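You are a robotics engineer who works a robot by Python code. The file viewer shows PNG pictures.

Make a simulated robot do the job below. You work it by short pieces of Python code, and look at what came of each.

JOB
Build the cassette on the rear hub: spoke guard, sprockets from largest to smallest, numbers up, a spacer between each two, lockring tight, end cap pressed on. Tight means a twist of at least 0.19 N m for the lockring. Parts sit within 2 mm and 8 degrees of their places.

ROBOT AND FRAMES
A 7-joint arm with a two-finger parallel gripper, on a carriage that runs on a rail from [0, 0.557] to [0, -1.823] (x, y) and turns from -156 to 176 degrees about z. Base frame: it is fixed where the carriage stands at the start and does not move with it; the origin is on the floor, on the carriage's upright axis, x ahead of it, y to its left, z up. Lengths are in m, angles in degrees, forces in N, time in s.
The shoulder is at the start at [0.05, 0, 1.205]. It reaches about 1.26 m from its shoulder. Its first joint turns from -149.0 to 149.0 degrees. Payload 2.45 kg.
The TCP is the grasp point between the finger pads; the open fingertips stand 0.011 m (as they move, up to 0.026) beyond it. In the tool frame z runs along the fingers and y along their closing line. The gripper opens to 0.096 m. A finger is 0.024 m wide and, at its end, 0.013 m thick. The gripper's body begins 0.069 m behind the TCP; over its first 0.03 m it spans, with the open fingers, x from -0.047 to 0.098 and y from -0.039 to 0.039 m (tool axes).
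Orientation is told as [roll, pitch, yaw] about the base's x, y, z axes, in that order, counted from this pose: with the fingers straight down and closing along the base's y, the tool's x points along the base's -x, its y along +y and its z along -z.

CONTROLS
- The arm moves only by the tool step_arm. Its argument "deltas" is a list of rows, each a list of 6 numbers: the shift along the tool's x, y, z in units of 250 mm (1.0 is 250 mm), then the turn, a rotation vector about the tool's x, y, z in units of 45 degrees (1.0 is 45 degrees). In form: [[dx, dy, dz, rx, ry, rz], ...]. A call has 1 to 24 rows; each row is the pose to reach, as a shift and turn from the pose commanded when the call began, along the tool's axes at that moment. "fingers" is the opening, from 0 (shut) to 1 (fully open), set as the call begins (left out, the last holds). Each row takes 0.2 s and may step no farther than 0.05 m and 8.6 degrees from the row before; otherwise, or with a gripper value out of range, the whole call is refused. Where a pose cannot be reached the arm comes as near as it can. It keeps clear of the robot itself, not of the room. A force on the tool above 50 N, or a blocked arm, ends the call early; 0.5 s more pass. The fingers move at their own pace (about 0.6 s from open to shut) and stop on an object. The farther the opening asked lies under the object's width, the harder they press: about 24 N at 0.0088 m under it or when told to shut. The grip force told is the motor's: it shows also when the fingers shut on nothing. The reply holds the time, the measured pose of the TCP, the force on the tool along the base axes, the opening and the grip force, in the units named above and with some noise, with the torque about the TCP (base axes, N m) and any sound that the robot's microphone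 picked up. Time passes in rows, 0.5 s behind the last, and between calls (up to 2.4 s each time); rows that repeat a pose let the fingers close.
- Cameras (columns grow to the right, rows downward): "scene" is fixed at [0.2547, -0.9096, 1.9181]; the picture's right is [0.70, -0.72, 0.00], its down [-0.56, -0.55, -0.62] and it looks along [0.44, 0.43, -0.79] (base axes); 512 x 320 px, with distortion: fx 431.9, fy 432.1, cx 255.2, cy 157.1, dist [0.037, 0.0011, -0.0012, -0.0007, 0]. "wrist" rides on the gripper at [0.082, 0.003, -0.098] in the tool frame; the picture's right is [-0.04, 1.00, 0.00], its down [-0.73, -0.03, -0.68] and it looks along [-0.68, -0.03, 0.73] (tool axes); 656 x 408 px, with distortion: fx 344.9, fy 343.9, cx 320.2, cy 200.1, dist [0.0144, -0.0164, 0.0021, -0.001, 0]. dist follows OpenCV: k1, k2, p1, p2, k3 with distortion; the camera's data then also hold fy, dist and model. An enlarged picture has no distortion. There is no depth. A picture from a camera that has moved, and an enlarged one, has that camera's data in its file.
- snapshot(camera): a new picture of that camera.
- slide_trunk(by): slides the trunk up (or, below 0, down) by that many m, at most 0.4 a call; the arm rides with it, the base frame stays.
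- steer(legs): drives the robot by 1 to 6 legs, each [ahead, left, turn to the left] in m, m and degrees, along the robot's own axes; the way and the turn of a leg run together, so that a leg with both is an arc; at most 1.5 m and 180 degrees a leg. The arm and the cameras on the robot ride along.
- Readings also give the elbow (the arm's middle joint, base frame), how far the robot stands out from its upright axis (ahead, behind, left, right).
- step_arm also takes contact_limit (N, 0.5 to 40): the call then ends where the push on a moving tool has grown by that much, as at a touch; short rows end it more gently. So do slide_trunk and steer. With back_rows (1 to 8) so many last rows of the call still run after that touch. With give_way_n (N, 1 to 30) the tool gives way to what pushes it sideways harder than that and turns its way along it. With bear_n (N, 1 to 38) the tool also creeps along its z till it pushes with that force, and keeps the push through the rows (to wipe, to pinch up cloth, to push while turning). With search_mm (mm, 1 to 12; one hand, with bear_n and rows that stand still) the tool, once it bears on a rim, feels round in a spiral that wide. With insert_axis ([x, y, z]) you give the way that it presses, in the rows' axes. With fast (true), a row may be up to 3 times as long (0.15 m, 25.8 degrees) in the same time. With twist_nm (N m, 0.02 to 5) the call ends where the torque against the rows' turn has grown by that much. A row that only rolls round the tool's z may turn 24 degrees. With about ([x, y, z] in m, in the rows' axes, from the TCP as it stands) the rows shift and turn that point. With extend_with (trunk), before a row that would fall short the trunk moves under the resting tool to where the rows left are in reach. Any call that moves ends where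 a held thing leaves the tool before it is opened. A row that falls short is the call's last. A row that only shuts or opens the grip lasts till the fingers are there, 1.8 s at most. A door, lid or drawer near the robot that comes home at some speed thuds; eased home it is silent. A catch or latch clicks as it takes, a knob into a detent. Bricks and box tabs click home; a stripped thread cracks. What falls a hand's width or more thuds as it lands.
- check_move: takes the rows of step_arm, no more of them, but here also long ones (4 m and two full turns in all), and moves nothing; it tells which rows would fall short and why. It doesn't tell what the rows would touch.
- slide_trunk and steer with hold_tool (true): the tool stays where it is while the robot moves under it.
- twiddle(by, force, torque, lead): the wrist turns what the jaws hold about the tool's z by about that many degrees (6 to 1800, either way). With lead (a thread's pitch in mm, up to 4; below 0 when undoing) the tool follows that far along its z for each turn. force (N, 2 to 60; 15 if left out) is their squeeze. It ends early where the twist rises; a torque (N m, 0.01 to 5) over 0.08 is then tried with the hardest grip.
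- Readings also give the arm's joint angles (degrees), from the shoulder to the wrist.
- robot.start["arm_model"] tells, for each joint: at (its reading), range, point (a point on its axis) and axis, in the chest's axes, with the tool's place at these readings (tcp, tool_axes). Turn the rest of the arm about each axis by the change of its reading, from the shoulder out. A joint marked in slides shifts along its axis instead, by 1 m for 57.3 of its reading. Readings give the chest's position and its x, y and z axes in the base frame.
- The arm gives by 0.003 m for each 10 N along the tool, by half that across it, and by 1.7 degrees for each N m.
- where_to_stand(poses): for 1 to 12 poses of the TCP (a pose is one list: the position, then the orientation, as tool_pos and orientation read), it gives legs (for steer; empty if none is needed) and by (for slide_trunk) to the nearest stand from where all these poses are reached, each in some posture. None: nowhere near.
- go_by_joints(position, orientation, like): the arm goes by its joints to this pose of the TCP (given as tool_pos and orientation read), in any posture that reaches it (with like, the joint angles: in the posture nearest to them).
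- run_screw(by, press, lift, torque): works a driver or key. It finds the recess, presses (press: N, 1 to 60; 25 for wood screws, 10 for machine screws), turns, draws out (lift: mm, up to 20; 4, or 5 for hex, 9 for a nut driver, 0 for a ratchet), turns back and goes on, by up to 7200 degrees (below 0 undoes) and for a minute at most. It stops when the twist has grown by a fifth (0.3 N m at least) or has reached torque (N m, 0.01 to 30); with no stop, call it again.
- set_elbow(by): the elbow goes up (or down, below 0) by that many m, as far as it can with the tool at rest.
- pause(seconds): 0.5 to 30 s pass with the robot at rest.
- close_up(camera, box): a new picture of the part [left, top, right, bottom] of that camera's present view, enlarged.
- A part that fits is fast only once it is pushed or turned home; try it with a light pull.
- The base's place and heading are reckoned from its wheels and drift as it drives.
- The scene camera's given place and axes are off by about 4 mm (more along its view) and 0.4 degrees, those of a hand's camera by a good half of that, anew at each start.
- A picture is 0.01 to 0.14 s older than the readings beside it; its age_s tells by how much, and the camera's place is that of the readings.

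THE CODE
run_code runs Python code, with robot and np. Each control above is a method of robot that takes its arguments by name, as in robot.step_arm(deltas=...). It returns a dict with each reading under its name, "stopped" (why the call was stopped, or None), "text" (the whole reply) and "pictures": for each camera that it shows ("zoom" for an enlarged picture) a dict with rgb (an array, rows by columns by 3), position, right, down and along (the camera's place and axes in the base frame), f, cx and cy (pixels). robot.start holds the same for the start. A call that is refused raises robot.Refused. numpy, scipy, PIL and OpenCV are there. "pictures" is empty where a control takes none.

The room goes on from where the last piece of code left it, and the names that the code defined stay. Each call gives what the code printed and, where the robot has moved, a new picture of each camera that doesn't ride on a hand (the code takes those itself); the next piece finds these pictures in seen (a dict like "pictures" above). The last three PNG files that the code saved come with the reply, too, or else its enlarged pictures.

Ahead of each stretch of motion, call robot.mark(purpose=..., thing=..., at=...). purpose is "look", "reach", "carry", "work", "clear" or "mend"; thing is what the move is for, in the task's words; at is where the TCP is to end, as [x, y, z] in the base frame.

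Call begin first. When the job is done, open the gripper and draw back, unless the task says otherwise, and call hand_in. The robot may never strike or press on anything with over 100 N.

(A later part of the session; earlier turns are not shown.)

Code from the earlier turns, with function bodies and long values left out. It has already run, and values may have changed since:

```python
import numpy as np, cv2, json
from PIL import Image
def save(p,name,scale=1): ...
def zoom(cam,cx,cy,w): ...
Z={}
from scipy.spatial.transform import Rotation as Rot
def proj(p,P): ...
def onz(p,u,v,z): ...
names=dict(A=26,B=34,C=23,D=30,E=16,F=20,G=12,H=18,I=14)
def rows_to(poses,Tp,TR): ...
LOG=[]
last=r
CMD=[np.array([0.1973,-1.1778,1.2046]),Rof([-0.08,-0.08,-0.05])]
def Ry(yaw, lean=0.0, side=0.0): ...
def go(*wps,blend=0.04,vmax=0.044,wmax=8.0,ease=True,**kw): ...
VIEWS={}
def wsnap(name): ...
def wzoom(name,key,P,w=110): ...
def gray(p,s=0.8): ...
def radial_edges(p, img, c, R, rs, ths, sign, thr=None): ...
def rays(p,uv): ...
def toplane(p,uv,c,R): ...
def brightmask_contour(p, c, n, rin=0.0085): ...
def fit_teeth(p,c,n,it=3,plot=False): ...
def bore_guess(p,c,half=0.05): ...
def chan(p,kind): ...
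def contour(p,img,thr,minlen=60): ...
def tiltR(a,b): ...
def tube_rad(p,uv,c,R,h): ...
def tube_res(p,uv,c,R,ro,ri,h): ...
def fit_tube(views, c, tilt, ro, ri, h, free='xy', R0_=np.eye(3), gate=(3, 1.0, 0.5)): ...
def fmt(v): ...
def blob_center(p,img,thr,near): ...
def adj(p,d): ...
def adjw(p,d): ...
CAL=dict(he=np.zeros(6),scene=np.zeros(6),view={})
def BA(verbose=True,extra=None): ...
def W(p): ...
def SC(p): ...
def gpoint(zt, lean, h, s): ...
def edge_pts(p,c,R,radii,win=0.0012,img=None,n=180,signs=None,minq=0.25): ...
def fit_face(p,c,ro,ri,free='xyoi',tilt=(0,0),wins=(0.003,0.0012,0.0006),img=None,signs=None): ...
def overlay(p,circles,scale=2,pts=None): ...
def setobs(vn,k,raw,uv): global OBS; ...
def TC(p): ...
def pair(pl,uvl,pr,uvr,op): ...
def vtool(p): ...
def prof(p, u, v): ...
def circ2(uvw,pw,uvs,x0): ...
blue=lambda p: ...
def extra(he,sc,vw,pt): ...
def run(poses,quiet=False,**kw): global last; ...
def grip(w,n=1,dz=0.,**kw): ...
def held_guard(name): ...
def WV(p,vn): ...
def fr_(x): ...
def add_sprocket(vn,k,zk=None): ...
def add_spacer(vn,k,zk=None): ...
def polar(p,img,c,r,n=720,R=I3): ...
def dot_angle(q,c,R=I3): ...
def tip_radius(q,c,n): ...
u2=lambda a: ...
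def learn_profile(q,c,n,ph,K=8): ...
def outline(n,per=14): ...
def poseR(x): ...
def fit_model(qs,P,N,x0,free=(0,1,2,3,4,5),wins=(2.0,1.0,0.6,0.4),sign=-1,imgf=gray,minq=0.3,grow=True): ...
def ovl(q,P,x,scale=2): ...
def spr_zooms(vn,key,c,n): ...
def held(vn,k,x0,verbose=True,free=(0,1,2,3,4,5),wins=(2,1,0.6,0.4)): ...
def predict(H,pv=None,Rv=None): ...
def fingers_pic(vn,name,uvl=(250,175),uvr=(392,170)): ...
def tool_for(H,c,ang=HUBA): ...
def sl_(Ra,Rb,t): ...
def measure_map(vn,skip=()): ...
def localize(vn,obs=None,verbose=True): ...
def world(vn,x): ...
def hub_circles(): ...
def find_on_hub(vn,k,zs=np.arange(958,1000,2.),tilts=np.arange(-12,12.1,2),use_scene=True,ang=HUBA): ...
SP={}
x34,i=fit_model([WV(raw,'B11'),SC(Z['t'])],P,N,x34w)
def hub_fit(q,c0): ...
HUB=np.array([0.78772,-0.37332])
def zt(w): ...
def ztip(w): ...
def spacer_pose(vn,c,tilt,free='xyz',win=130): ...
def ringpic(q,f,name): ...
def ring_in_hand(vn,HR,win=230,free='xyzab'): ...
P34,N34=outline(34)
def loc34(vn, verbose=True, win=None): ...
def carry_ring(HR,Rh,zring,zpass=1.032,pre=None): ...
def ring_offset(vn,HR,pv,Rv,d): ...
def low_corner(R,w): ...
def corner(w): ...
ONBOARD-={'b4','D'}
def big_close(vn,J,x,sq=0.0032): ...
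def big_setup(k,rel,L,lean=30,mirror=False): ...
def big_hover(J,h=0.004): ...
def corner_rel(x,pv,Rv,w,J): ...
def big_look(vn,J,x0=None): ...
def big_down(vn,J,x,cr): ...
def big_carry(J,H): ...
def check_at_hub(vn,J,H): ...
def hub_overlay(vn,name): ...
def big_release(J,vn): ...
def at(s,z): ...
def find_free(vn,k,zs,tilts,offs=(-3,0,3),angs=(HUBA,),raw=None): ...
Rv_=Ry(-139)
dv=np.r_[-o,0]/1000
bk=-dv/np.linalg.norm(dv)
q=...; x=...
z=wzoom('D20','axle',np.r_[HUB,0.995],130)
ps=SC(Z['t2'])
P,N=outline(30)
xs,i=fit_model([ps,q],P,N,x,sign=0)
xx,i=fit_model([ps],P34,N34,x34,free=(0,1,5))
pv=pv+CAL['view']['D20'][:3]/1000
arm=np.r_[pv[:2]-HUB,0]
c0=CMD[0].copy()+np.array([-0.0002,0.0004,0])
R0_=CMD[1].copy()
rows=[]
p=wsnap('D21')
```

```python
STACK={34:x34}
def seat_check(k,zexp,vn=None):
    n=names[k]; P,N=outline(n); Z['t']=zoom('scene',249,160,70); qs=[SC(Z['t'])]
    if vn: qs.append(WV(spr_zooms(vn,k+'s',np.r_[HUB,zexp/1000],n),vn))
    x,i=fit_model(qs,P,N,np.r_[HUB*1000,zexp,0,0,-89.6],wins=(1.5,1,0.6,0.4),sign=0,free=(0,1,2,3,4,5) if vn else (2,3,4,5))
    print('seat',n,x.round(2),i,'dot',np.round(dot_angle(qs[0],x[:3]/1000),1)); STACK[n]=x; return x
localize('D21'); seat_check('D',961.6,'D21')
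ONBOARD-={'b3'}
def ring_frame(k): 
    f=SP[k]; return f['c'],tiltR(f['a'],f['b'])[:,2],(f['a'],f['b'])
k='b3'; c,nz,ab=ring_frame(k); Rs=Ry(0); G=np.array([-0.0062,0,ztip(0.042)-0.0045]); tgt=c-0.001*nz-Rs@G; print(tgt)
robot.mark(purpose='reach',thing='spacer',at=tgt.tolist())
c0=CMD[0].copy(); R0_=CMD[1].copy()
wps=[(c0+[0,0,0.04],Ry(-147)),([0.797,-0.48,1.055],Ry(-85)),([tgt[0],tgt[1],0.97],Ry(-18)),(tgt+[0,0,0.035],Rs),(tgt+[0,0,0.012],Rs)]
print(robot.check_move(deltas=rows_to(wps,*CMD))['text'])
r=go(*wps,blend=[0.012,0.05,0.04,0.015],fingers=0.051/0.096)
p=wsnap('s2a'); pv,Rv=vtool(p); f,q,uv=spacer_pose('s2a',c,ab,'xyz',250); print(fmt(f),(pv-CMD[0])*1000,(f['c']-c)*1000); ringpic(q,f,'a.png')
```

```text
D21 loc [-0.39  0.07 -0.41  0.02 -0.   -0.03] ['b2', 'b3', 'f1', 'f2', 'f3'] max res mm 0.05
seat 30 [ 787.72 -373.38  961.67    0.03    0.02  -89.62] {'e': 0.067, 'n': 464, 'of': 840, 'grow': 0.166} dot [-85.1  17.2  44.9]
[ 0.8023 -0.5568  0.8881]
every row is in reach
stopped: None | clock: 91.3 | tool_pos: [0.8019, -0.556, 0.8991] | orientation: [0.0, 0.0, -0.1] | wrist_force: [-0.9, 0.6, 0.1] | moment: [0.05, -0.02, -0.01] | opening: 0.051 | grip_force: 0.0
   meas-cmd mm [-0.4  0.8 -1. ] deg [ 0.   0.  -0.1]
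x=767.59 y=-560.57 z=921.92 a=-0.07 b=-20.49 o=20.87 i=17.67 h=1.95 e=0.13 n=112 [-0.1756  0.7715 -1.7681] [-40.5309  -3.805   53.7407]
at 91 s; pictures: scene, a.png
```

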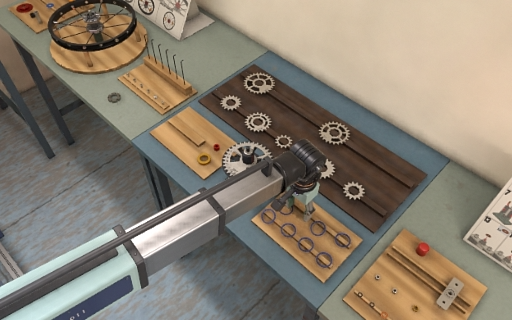

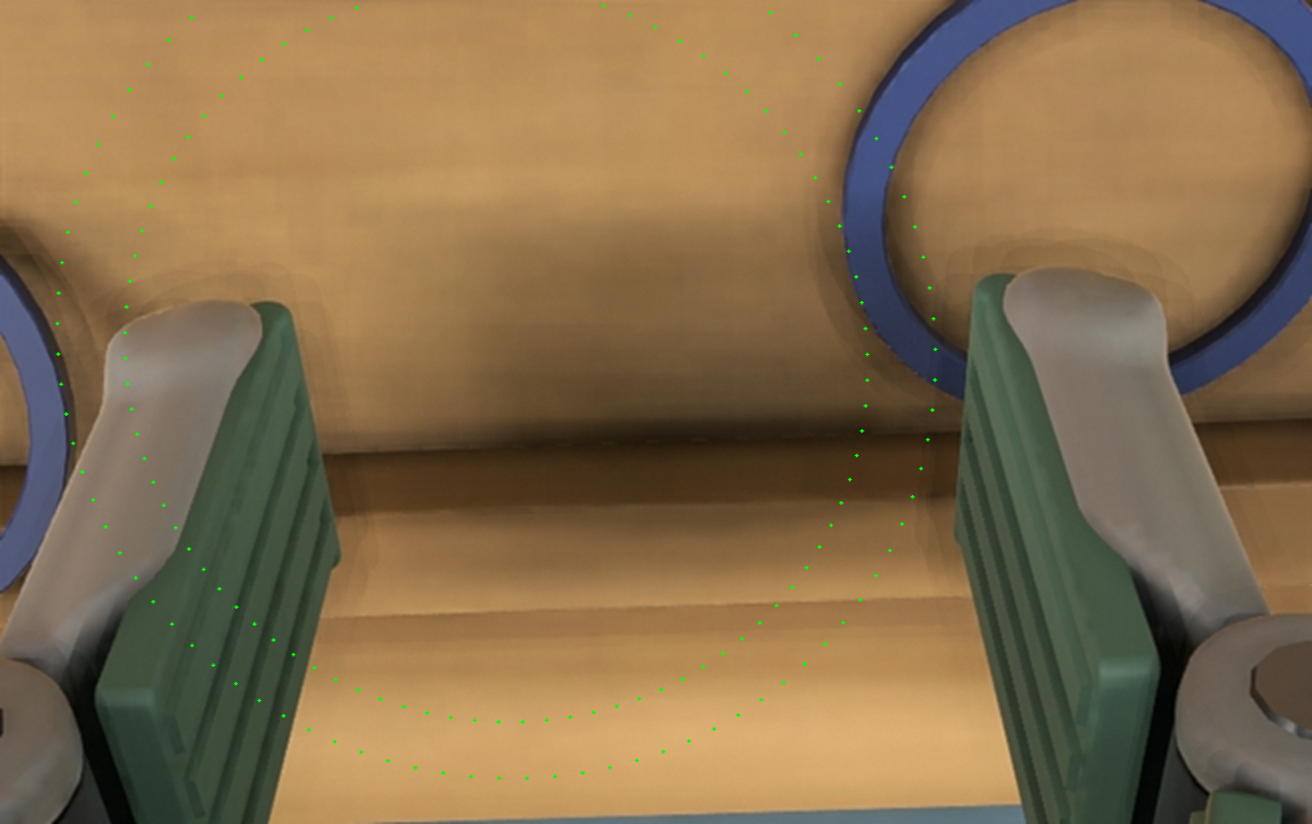

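```python
save(VIEWS['s2a'],'a.png',2)
q0=W(VIEWS['s2a']); g=onz(q0,*proj(W(VIEWS['s2a']['zooms']['ring']),onz(W(VIEWS['s2a']['zooms']['ring']),545,95,0.8615))[0],0.8615); print(g)
f,q,uv=spacer_pose('s2a',g,(0,0),'xy',200); print(fmt(f)); f,q,uv=spacer_pose('s2a',f['c'],(0,0),'xyzab',200); print(fmt(f)); ringpic(q,f,'b.png')
Z['t']=zoom('scene',305,228,120); save(Z['t'],'c.png',2); ps=SC(Z['t']); uvs=contour(ps,chan(ps,'blue'),2)
for k in ('f1','f2','f3','f4','b1','b2'):
    c,nz,ab=ring_frame(k)
    try: ff=fit_tube([(ps,uvs)],c,ab,0.0209,0.0176,0.002,free='xy',gate=(2,1)); print(k,((ff['c']-c)*1000).round(2),ff['n'],round(ff['e'],2))
    except Exception as ex: print(k,'hidden')
print(LOG[-1]['r']['text'])
```

```text
[ 0.7877 -0.4616  0.8615]
x=787.05 y=-460.43 z=861.50 a=0.00 b=0.00 o=20.87 i=17.67 h=1.95 e=0.18 n=78
x=769.43 y=-480.60 z=893.19 a=-23.16 b=-4.21 o=20.87 i=17.67 h=1.95 e=0.16 n=183
f1 [0.17 0.21 0.  ] 198 0.21
f2 [0.27 0.3  0.  ] 249 0.18
f3 [0.24 0.28 0.  ] 240 0.22
f4 [0.05 0.18 0.  ] 243 0.13
b1 [0.3  0.14 0.  ] 247 0.19
b2 [-0.02  0.28  0.  ] 251 0.15
clock: 91.3
tool_pos: [0.8019, -0.556, 0.8991]
orientation: [0.0, 0.0, -0.1]
wrist_force: [-0.9, 0.6, 0.1]
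moment: [0.05, -0.02, -0.01]
opening: 0.051
grip_force: 0.0
joint angles: [7.5, 83.3, 9.2, 8.3, -0.1, -83.3, -7.4]
elbow: [0.7039, -0.545, 1.1273]
joints allow a turn about the tool's z of: [180.0, -160.0]
trunk travel left (down, up): [-0.71, 0.0]
robot x, y, heading: [-0.0039, -0.4557, 0.2]
stands out: [0.85, 0.267, 1.224, 1.576]
chest position: [0.0006, -0.4555, 1.2048]
chest axes: [[1.0, 0.0, 0.0], [0.0, 1.0, 0.0], [0.0, 0.0, 1.0]]
at 91 s; pictures: a.png, b.png, c.png
```

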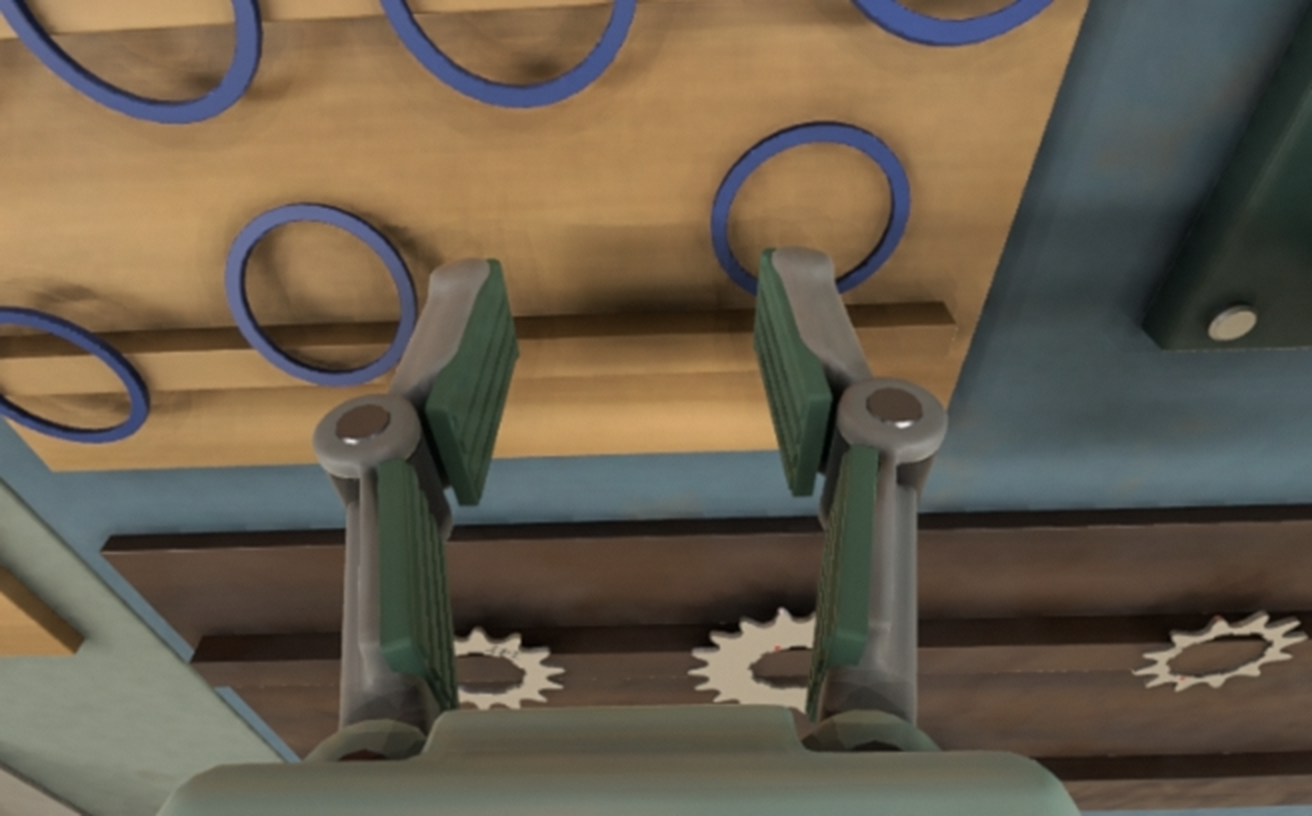

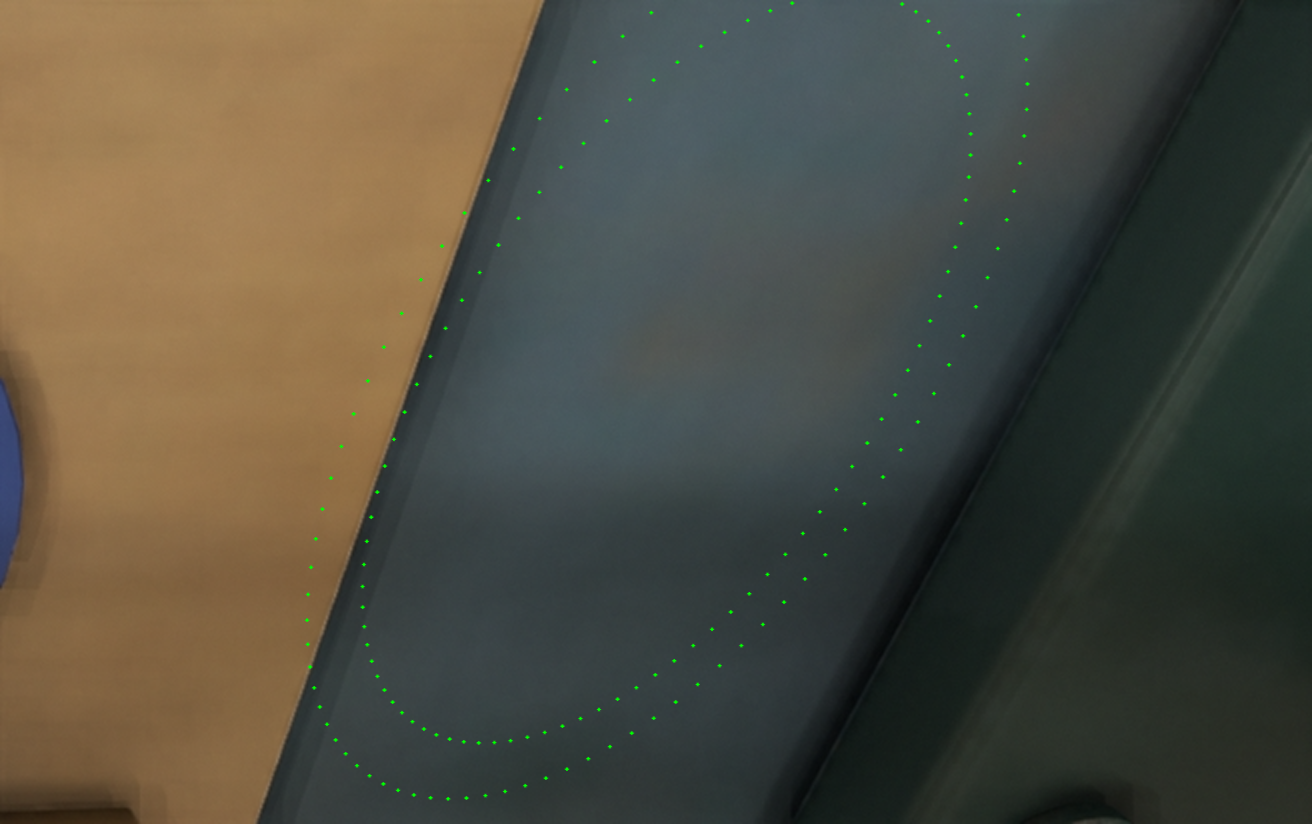

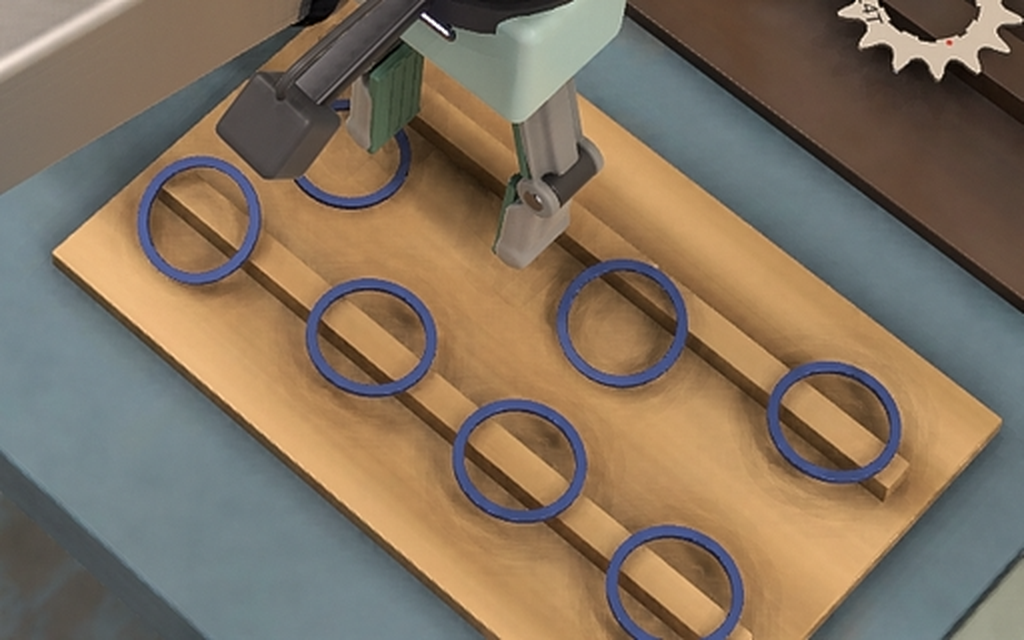

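```python
import inspect
print(ONBOARD, CMD, globals().get('ZTOP'))
g=onz(W(VIEWS['s2a']),405,105,0.8615); print(g)
f,q,uv=spacer_pose('s2a',g,(0,0),'xy'); print(fmt(f)); ringpic(q,f,'a.png')
Image.fromarray(VIEWS['s2a']['rgb']).resize((1312,816)).save('b.png')
```

```text
{'H', 'f4', 'f2', 'f3', 'b1', 'b2', 'G', 'lock', 'C', 'I', 'A', 'E', 'F', 'f1'} [array([ 0.8023, -0.5568,  0.9001]), array([[-1.,  0.,  0.],
       [ 0.,  1.,  0.],
       [ 0.,  0., -1.]])] 0.95735
[ 0.7896 -0.5183  0.8615]
x=792.79 y=-518.25 z=861.50 a=0.00 b=0.00 o=20.87 i=17.67 h=1.95 e=0.11 n=1460
at 91 s; pictures: a.png, b.png
```

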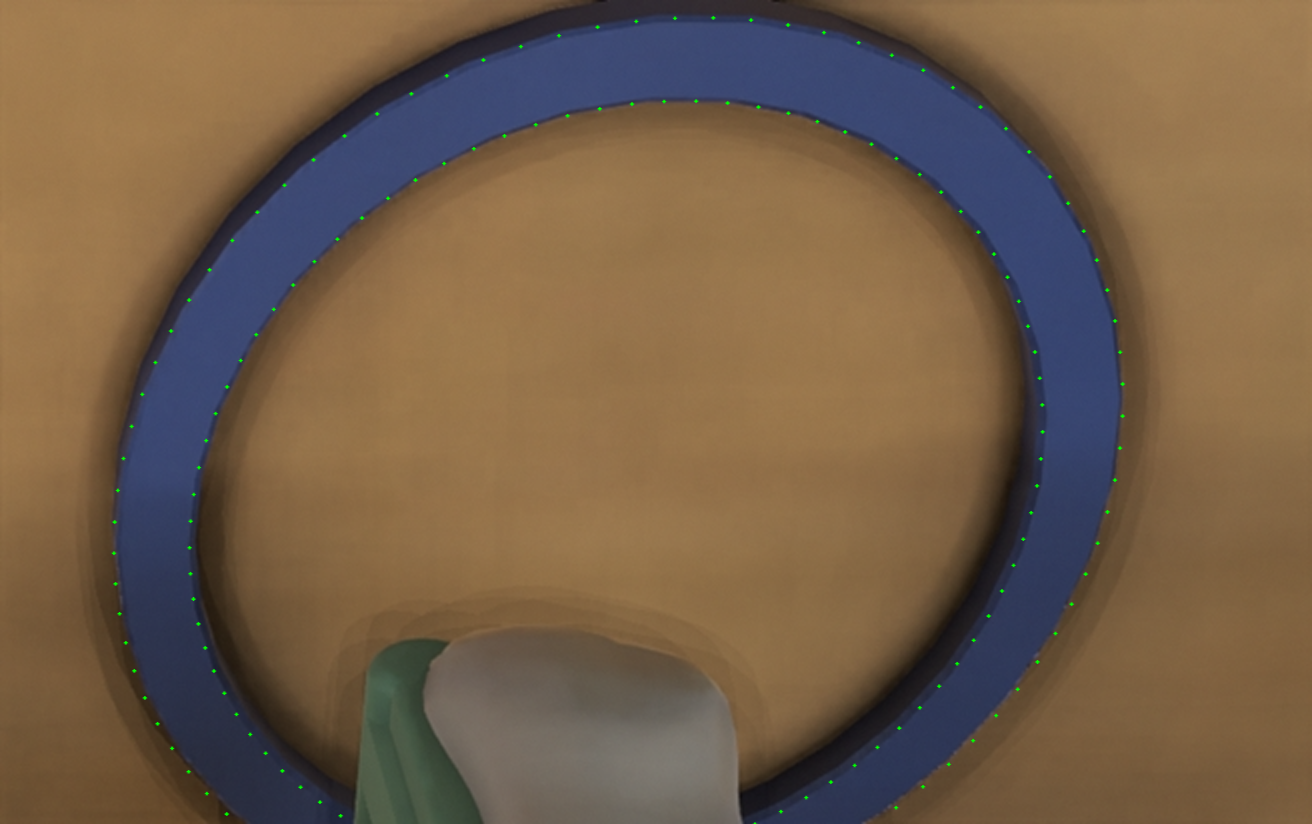

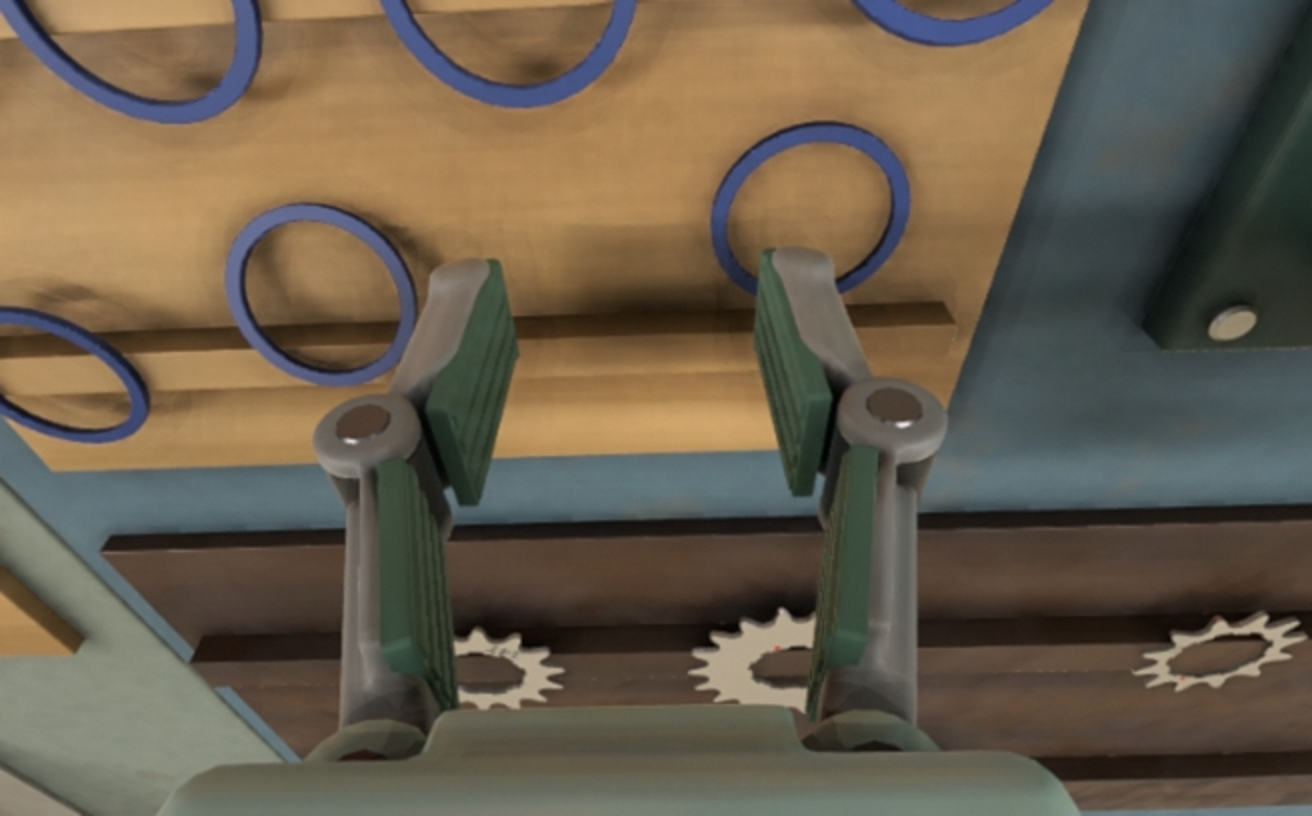

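```python
f,q,uv=spacer_pose('s2a',f['c'],(0,0),'xyz'); print(fmt(f)); 
f2,_,_=spacer_pose('s2a',f['c'],(0,0),'xyzab'); print(fmt(f2))
pv,Rv=vtool(VIEWS['s2a']); print(pv,(pv-CMD[0])*1000)
cring=np.array([0.7928,-0.51825,0.8615])
R=Ry(0)
tgt=np.r_[cring[:2]+(CMD[0]-pv)[:2],0.8615+ztip(0.048)+0.005]
robot.mark(purpose='reach',thing='spacer',at=[*tgt[:2],0.8593+ztip(0.042)])
r=go((np.r_[tgt[:2],CMD[0][2]-0.001],R),(tgt,R),blend=0.006,vmax=0.02,fingers=0.048/0.096)
p=wsnap('s2b'); pv,Rv=vtool(p)
f,q,uv=spacer_pose('s2b',cring,(0,0),'xyz',150); print(fmt(f),'tool',(Rv.T@(f['c']-pv)*1000).round(2),'tip',ztip(last['opening'])*1000,(pv-CMD[0])*1000); ringpic(q,f,'a.png')
save(p,'b.png',2)
```

```text
x=793.18 y=-517.96 z=860.43 a=0.00 b=0.00 o=20.87 i=17.67 h=1.95 e=0.04 n=1373
x=793.17 y=-517.97 z=860.44 a=0.07 b=0.12 o=20.87 i=17.67 h=1.95 e=0.04 n=1383
[ 0.8021 -0.556   0.8983] [-0.1756  0.7715 -1.7681]
stopped: None | clock: 92.7 | tool_pos: [0.7945, -0.5197, 0.8888] | orientation: [0.0, 0.0, -0.1] | wrist_force: [-0.1, 0.1, 0.4] | moment: [0.0, 0.01, -0.01] | opening: 0.0477 | grip_force: 0.1
   meas-cmd mm [ 1.5 -0.7 -2.2] deg [ 0.   0.  -0.1]
x=794.11 y=-518.97 z=860.70 a=0.00 b=0.00 o=20.87 i=17.67 h=1.95 e=0.04 n=1564 tool [ 0.27  0.07 28.46] tip 24.554173135028407 [ 1.3895  0.04   -1.84  ]
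at 93 s; pictures: scene, a.png, b.png
```

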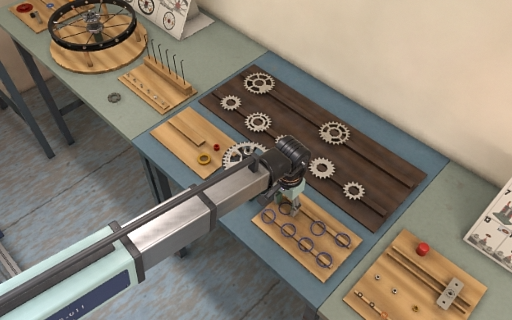

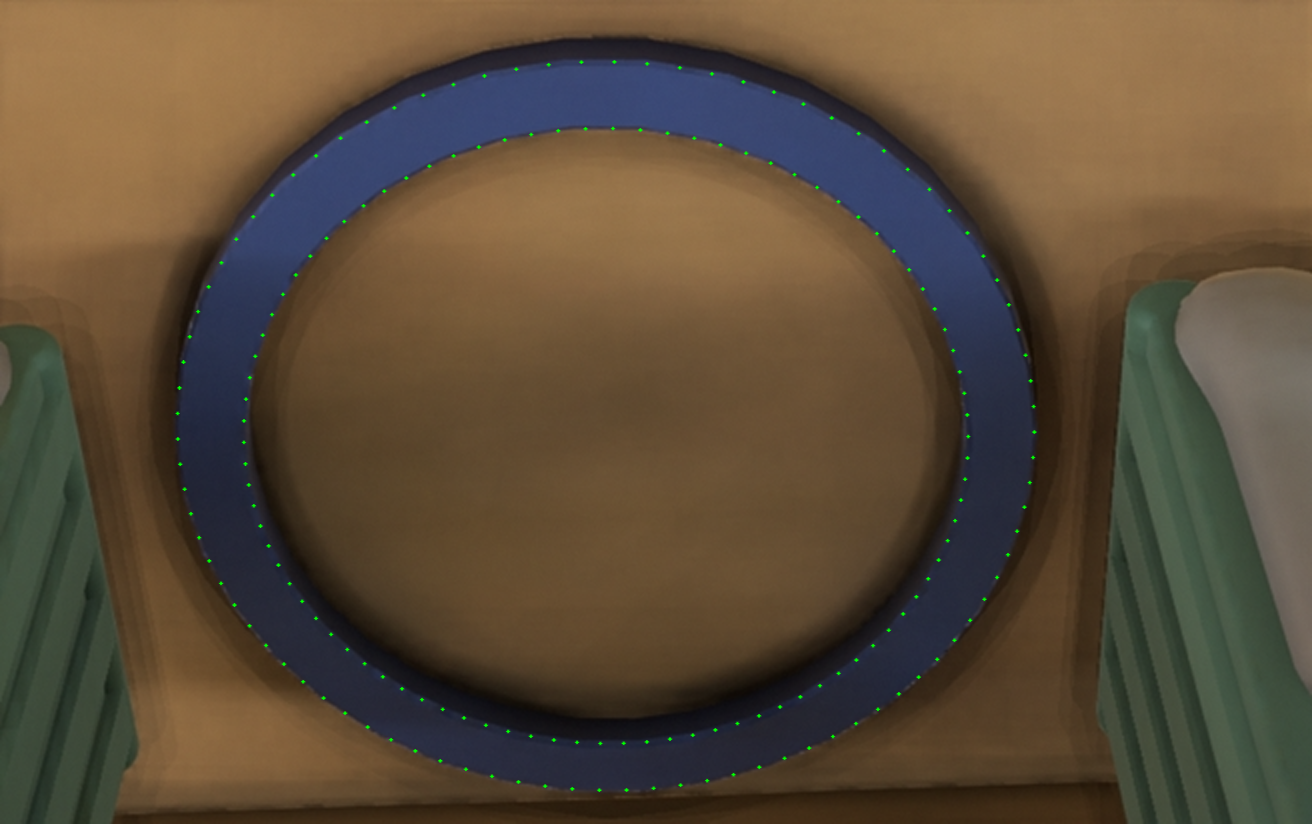

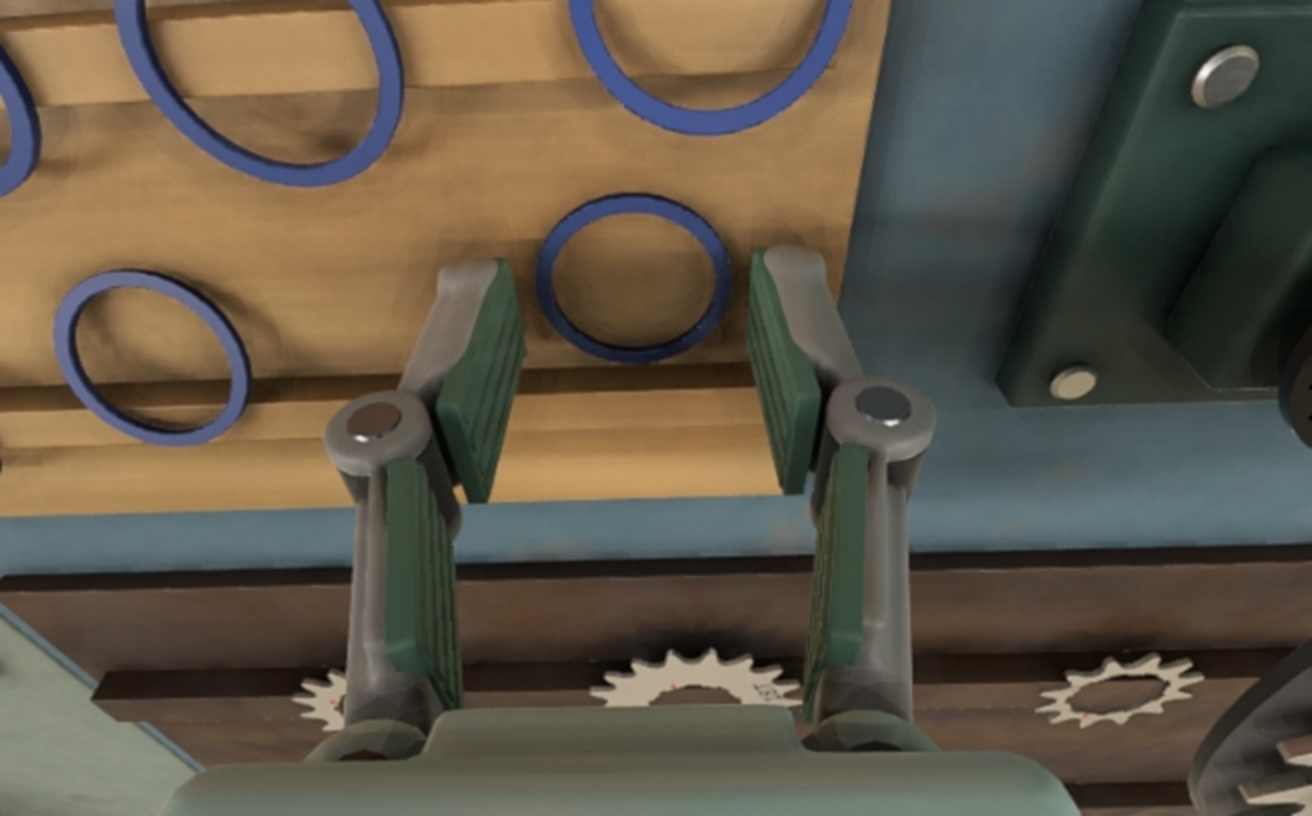

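```python
r=go((CMD[0]+[-0.0002,0,-0.0052],R),vmax=0.003,ease=False,contact_limit=3)
p=wsnap('s2c'); pv,Rv=vtool(p)
f,q,uv=spacer_pose('s2c',f['c'],(0,0),'xyz',150); t=Rv.T@(f['c']-pv)*1000; print(fmt(f),'tool',t.round(2),'tip',ztip(last['opening'])*1000,(pv-CMD[0])*1000)
if 22.8<t[2]<24.0:
    r=grip(0.0365)
    HR=(t/1000,Rv.T@np.array([0,0,1.]))
    f,q,HR,pv,Rv=ring_in_hand('s2d',HR); ringpic(q,f,'a.png')
```

```text
stopped: None | clock: 93.7 | tool_pos: [0.7935, -0.518, 0.8848] | orientation: [0.0, 0.0, -0.1] | wrist_force: [-1.0, -0.2, -0.1] | moment: [-0.01, 0.01, 0.02] | opening: 0.0477 | grip_force: 0.2
   meas-cmd mm [ 0.7  1.  -1. ] deg [ 0.   0.  -0.1]
x=793.24 y=-517.62 z=860.20 a=0.00 b=0.00 o=20.87 i=17.67 h=1.95 e=0.05 n=1525 tool [ 0.41  0.27 23.85] tip 24.554173135028407 [ 0.8683  1.2223 -1.7571]
stopped: None | clock: 94.2 | tool_pos: [0.794, -0.5187, 0.8857] | orientation: [0.0, 0.0, -0.1] | wrist_force: [-0.8, 0.2, 3.2] | moment: [-0.06, -0.02, 0.01] | opening: 0.0367 | grip_force: 0.7
   meas-cmd mm [ 1.2  0.3 -0.1] deg [ 0.   0.  -0.1]
   TEXT ['mean force: [-0.05, 0.08, 1.49]']
s2d ring x=793.71 y=-520.46 z=860.96 a=0.18 b=-0.19 o=20.87 i=17.67 h=1.95 e=0.05 n=868 tool [ 0.11 -0.65 25.37]
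at 94 s; pictures: scene, a.png
```

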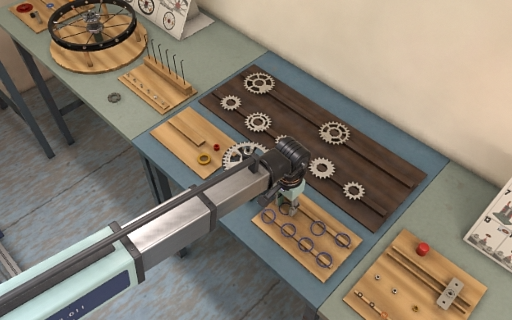

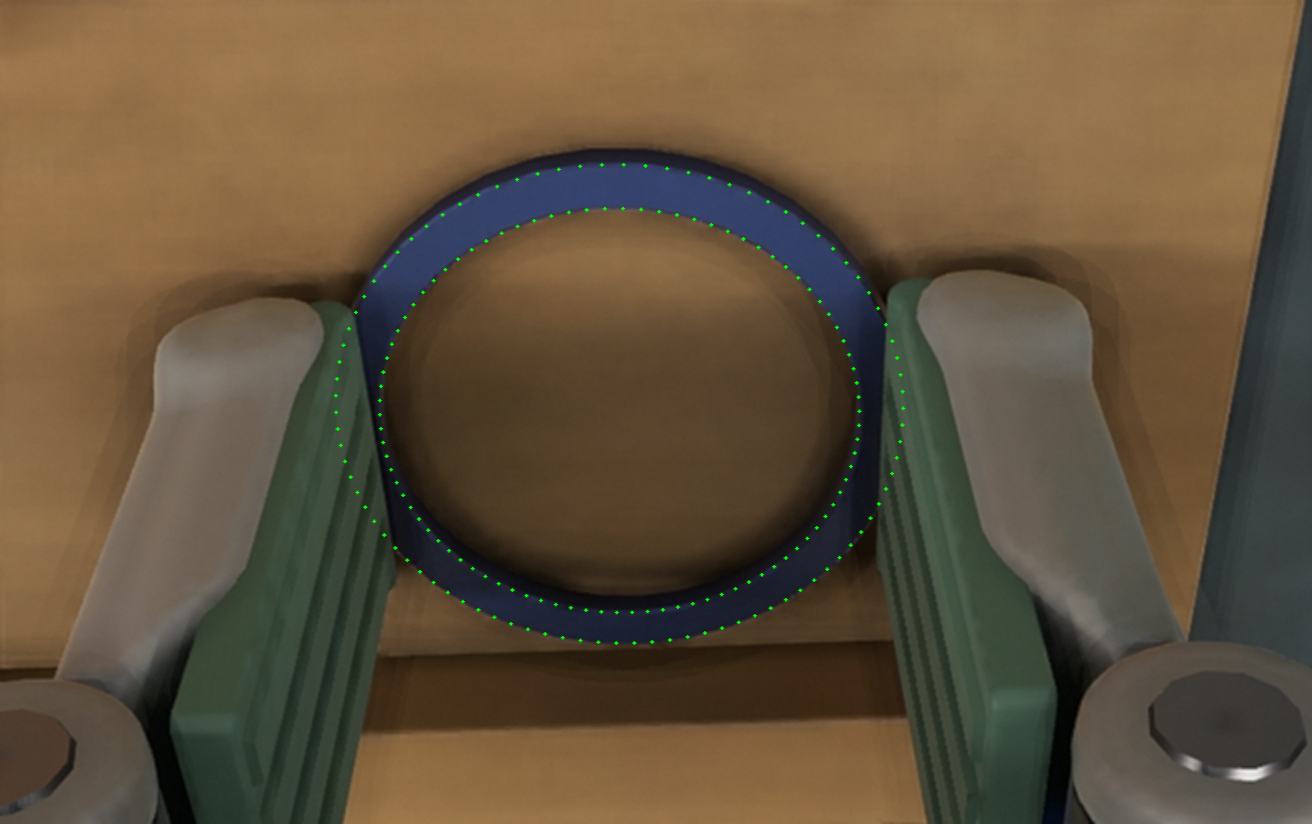

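```python
robot.mark(purpose='mend',thing='spacer',at=(CMD[0]+[0,-0.0005,-0.003]).tolist())
r=grip(0.047)
r=go((CMD[0]+[0,-0.0005,-0.0045],R),vmax=0.0015,ease=False,contact_limit=4)
p=wsnap('s2e'); pv,Rv=vtool(p)
f,q,uv=spacer_pose('s2e',f['c'],(0,0),'xyz',230); t=Rv.T@(f['c']-pv)*1000; print(fmt(f),'tool',t.round(2),'tip',ztip(last['opening'])*1000,(pv-CMD[0])*1000,CMD[0]); ringpic(q,f,'a.png')
```

```text
stopped: None | clock: 95.1 | tool_pos: [0.7947, -0.5181, 0.8842] | orientation: [-0.1, 0.0, -0.1] | wrist_force: [0.1, -0.9, -0.3] | moment: [-0.03, -0.01, -0.02] | opening: 0.0469 | grip_force: 0.0
   meas-cmd mm [ 1.9  0.9 -1.6] deg [-0.1  0.  -0.1]
   TEXT ['mean force: [0.09, 0.3, 1.36]']
stopped: stopped in row 4: the force on the tool changed by as much as was asked; the commanded pose now lies on the row's line, as far along as the tool got | clock: 96.8 | tool_pos: [0.7922, -0.5191, 0.8832] | orientation: [0.0, 0.0, -0.1] | wrist_force: [-0.1, 0.0, 0.9] | moment: [0.05, 0.01, -0.02] | opening: 0.0469 | grip_force: 0.5
   meas-cmd mm [-0.6  0.2 -0. ] deg [ 0.   0.  -0.1]
x=794.26 y=-521.07 z=861.56 a=0.00 b=0.00 o=20.87 i=17.67 h=1.95 e=0.06 n=1009 tool [-0.66 -1.96 21.89] tip 24.677986262347773 [0.7892 0.222  0.2242] [ 0.7928 -0.5193  0.8832]
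at 97 s; pictures: scene, a.png
```

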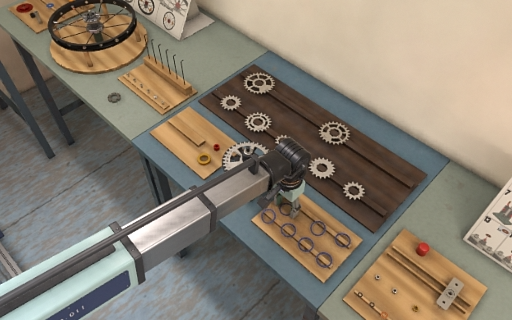

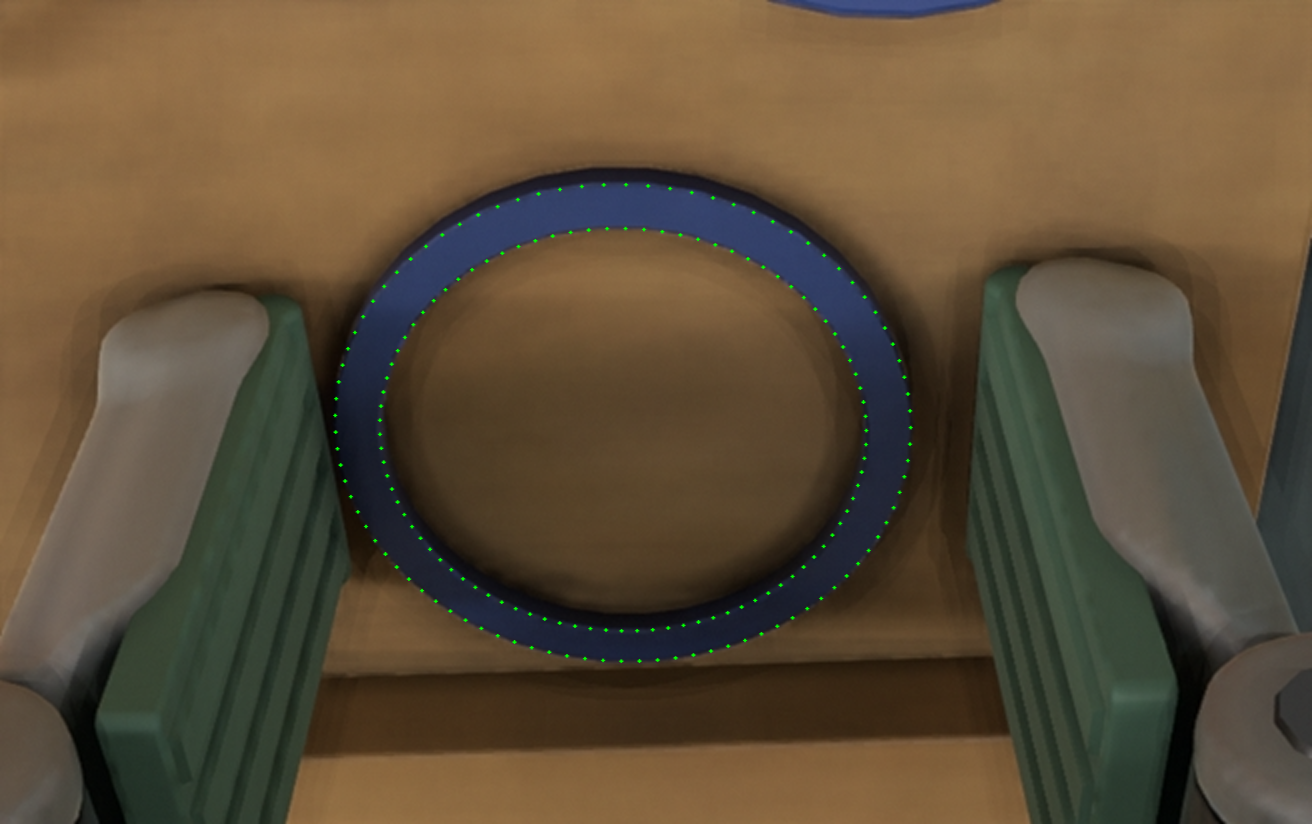

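```python
robot.mark(purpose='reach',thing='spacer',at=CMD[0].tolist())
r=grip(0.0365)
HR=(np.array([-0.0006,0,0.0225]),Rv.T@np.array([0,0,1.]))
f,q,HR,pv,Rv=ring_in_hand('s2f',HR); ringpic(q,f,'a.png')
```

```text
stopped: None | clock: 97.3 | tool_pos: [0.7932, -0.5186, 0.8834] | orientation: [0.1, 0.0, -0.1] | wrist_force: [0.0, 1.1, 2.7] | moment: [0.04, -0.02, 0.03] | opening: 0.0386 | grip_force: 5.7
   meas-cmd mm [0.4 0.7 0.2] deg [ 0.1 -0.  -0.1]
   TEXT ['mean force: [-0.26, 0.57, 1.83]']
s2f ring x=794.65 y=-519.31 z=859.98 a=0.05 b=-0.51 o=20.87 i=17.67 h=1.95 e=0.06 n=881 tool [-1.38 -0.04 23.64]
at 97 s; pictures: scene, a.png
```

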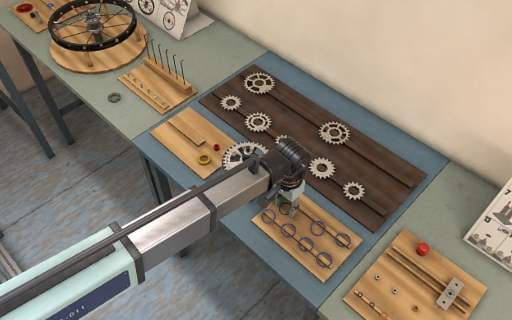

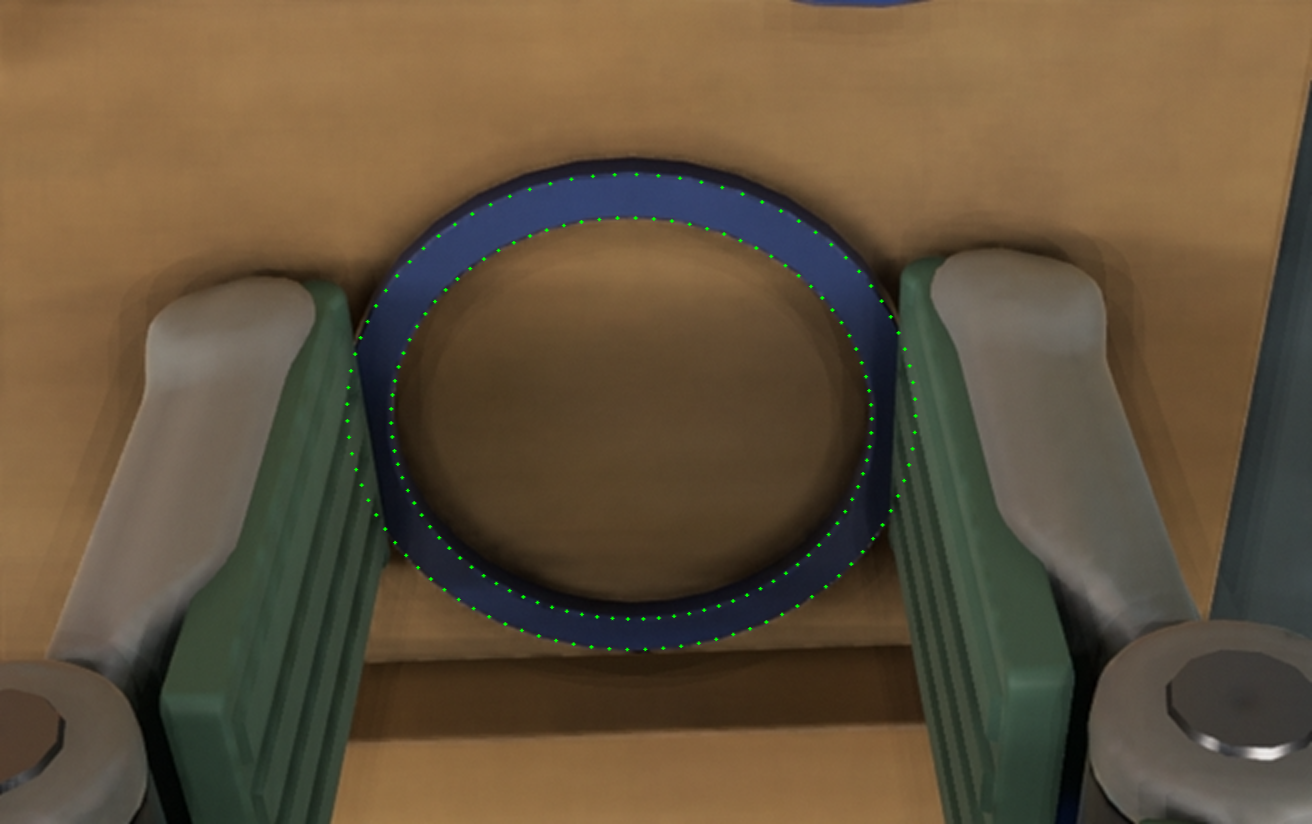

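```python
for i,l in enumerate(LOG):
    r_=l['r']
    if 0.034<r_['opening']<0.0435 : print(i,r_['clock'],r_['opening'],r_['grip_force'],r_['tool_pos'],r_['orientation'])
```

```text
27 48.7 0.0419 11.9 [0.8226, -0.516, 0.8926] [0.2, 25.2, -89.8]
28 51.1 0.0419 12.0 [0.787, -0.3774, 1.0227] [-0.1, 24.9, -94.9]
29 53.0 0.0419 12.2 [0.7888, -0.3773, 0.9995] [-0.2, 25.0, -94.9]
30 54.1 0.0419 11.7 [0.7877, -0.3774, 0.9861] [-0.1, 25.0, -95.0]
36 61.7 0.0412 0.1 [1.074, -0.6034, 0.901] [-0.2, 30.0, -106.3]
51 84.3 0.0341 0.2 [0.7915, -0.3749, 1.0205] [0.0, 0.0, -139.1]
56 94.2 0.0367 0.7 [0.794, -0.5187, 0.8857] [0.0, 0.0, -0.1]
59 97.3 0.0386 5.7 [0.7932, -0.5186, 0.8834] [0.1, 0.0, -0.1]
at 97 s; pictures: none, as the robot has not moved
```

```python
robot.mark(purpose='carry',thing='spacer',at=[*HUB,0.99])
r=go((CMD[0]+[-0.001,0,0.006],R),vmax=0.004)
f,q,HR2,pv,Rv=ring_in_hand('s2g',HR); ringpic(q,f,'a.png')
```

```text
stopped: None | clock: 98.4 | tool_pos: [0.793, -0.5193, 0.8883] | orientation: [0.0, 0.0, -0.1] | wrist_force: [0.1, -0.1, 0.2] | moment: [0.01, -0.03, 0.02] | opening: 0.0386 | grip_force: 5.7
   meas-cmd mm [ 1.2  0.  -0.9] deg [ 0.   0.  -0.1]
s2g ring x=793.52 y=-518.79 z=864.28 a=-0.29 b=-0.81 o=20.87 i=17.67 h=1.95 e=0.06 n=904 tool [-1.52 -0.11 23.8 ]
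at 98 s; pictures: scene, a.png
```

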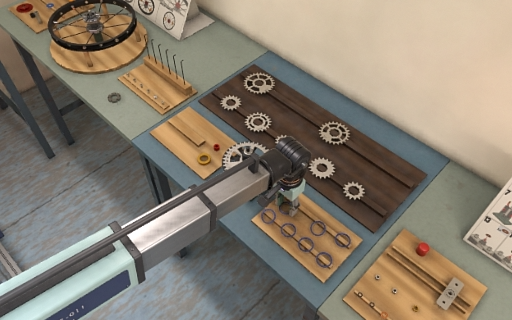

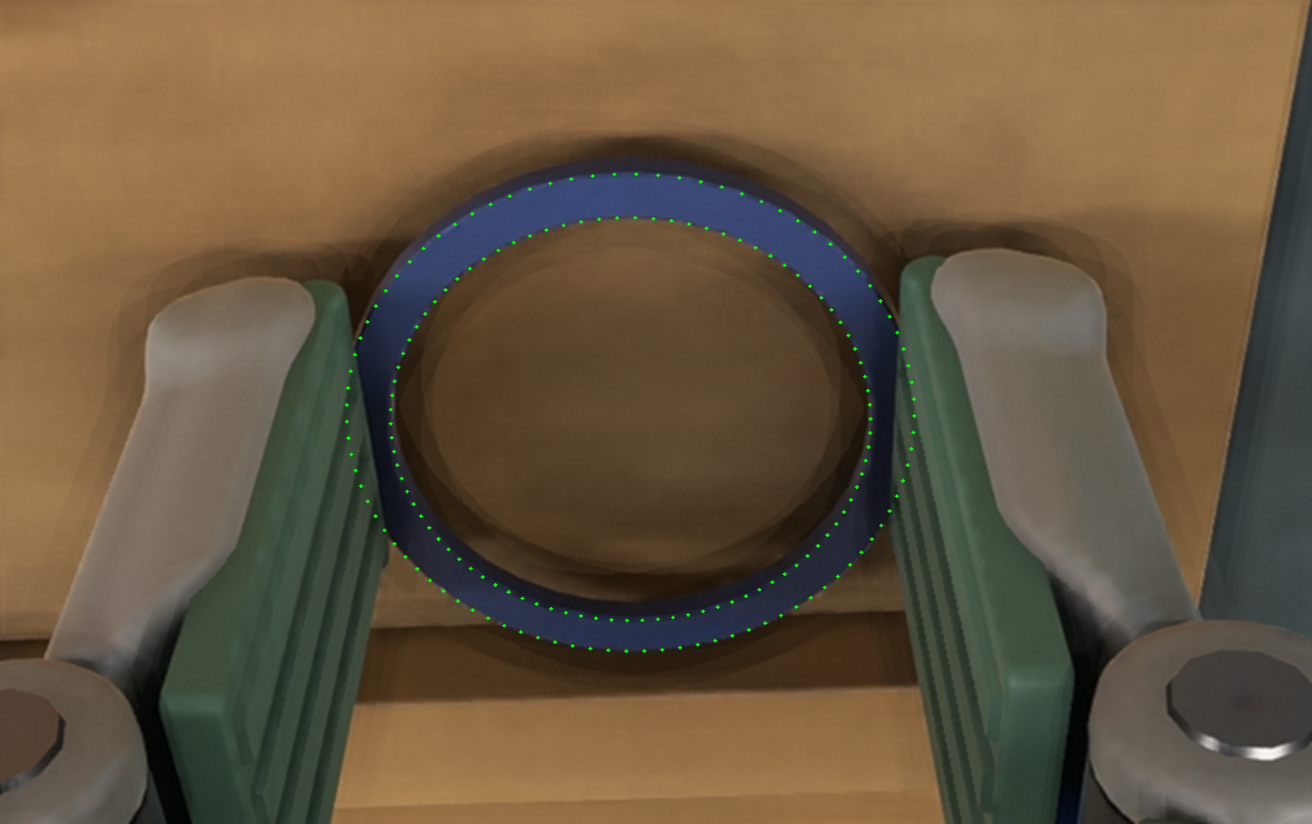

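```python
HR=HR2; ONBOARD.discard('b3')
Rh=Ry(30)
r=carry_ring(HR,Rh,1.0015)
f,q,H2,pv,Rv=ring_in_hand('s2h',HR); ringpic(q,f,'a.png')
d,i=loc34('s2h')
c=f['c']*1000+d[:3]; print('ring world',c.round(2),'offset',(c[:2]-HUB*1000).round(2))
c2=(pv+Rv@HR[0])*1000+d[:3]; print('pred',c2.round(2),(c2[:2]-HUB*1000).round(2))
hub_overlay('s2h','b.png'); save(VIEWS['s2h'],'c.png',2)
```

```text
stopped: stopped in row 4: the held thing left the tool; the commanded pose is now the measured one | clock: 99.6 | tool_pos: [0.7944, -0.516, 0.9485] | orientation: [0.0, 0.0, 7.1] | wrist_force: [-0.5, -0.3, -1.3] | moment: [0.03, 0.04, 0.03] | opening: 0.0361 | grip_force: 0.0
   meas-cmd mm [0. 0. 0.] deg [0. 0. 0.]
s2h ring x=778.96 y=-516.04 z=949.66 a=-0.48 b=8.53 o=20.87 i=17.67 h=1.95 e=0.16 n=150 tool [15.54  2.08 -0.35]
s2h loc34 [-0.72 -0.56  0.75] yaw 0.23 {'e': 0.038, 'n': 160, 'of': 476, 'grow': 0.276}
ring world [ 778.24 -516.6   950.41] offset [  -9.48 -143.28]
pred [ 795.41 -516.72  926.24] [   7.69 -143.4 ]
at 100 s; pictures: scene, a.png, b.png, c.png
```

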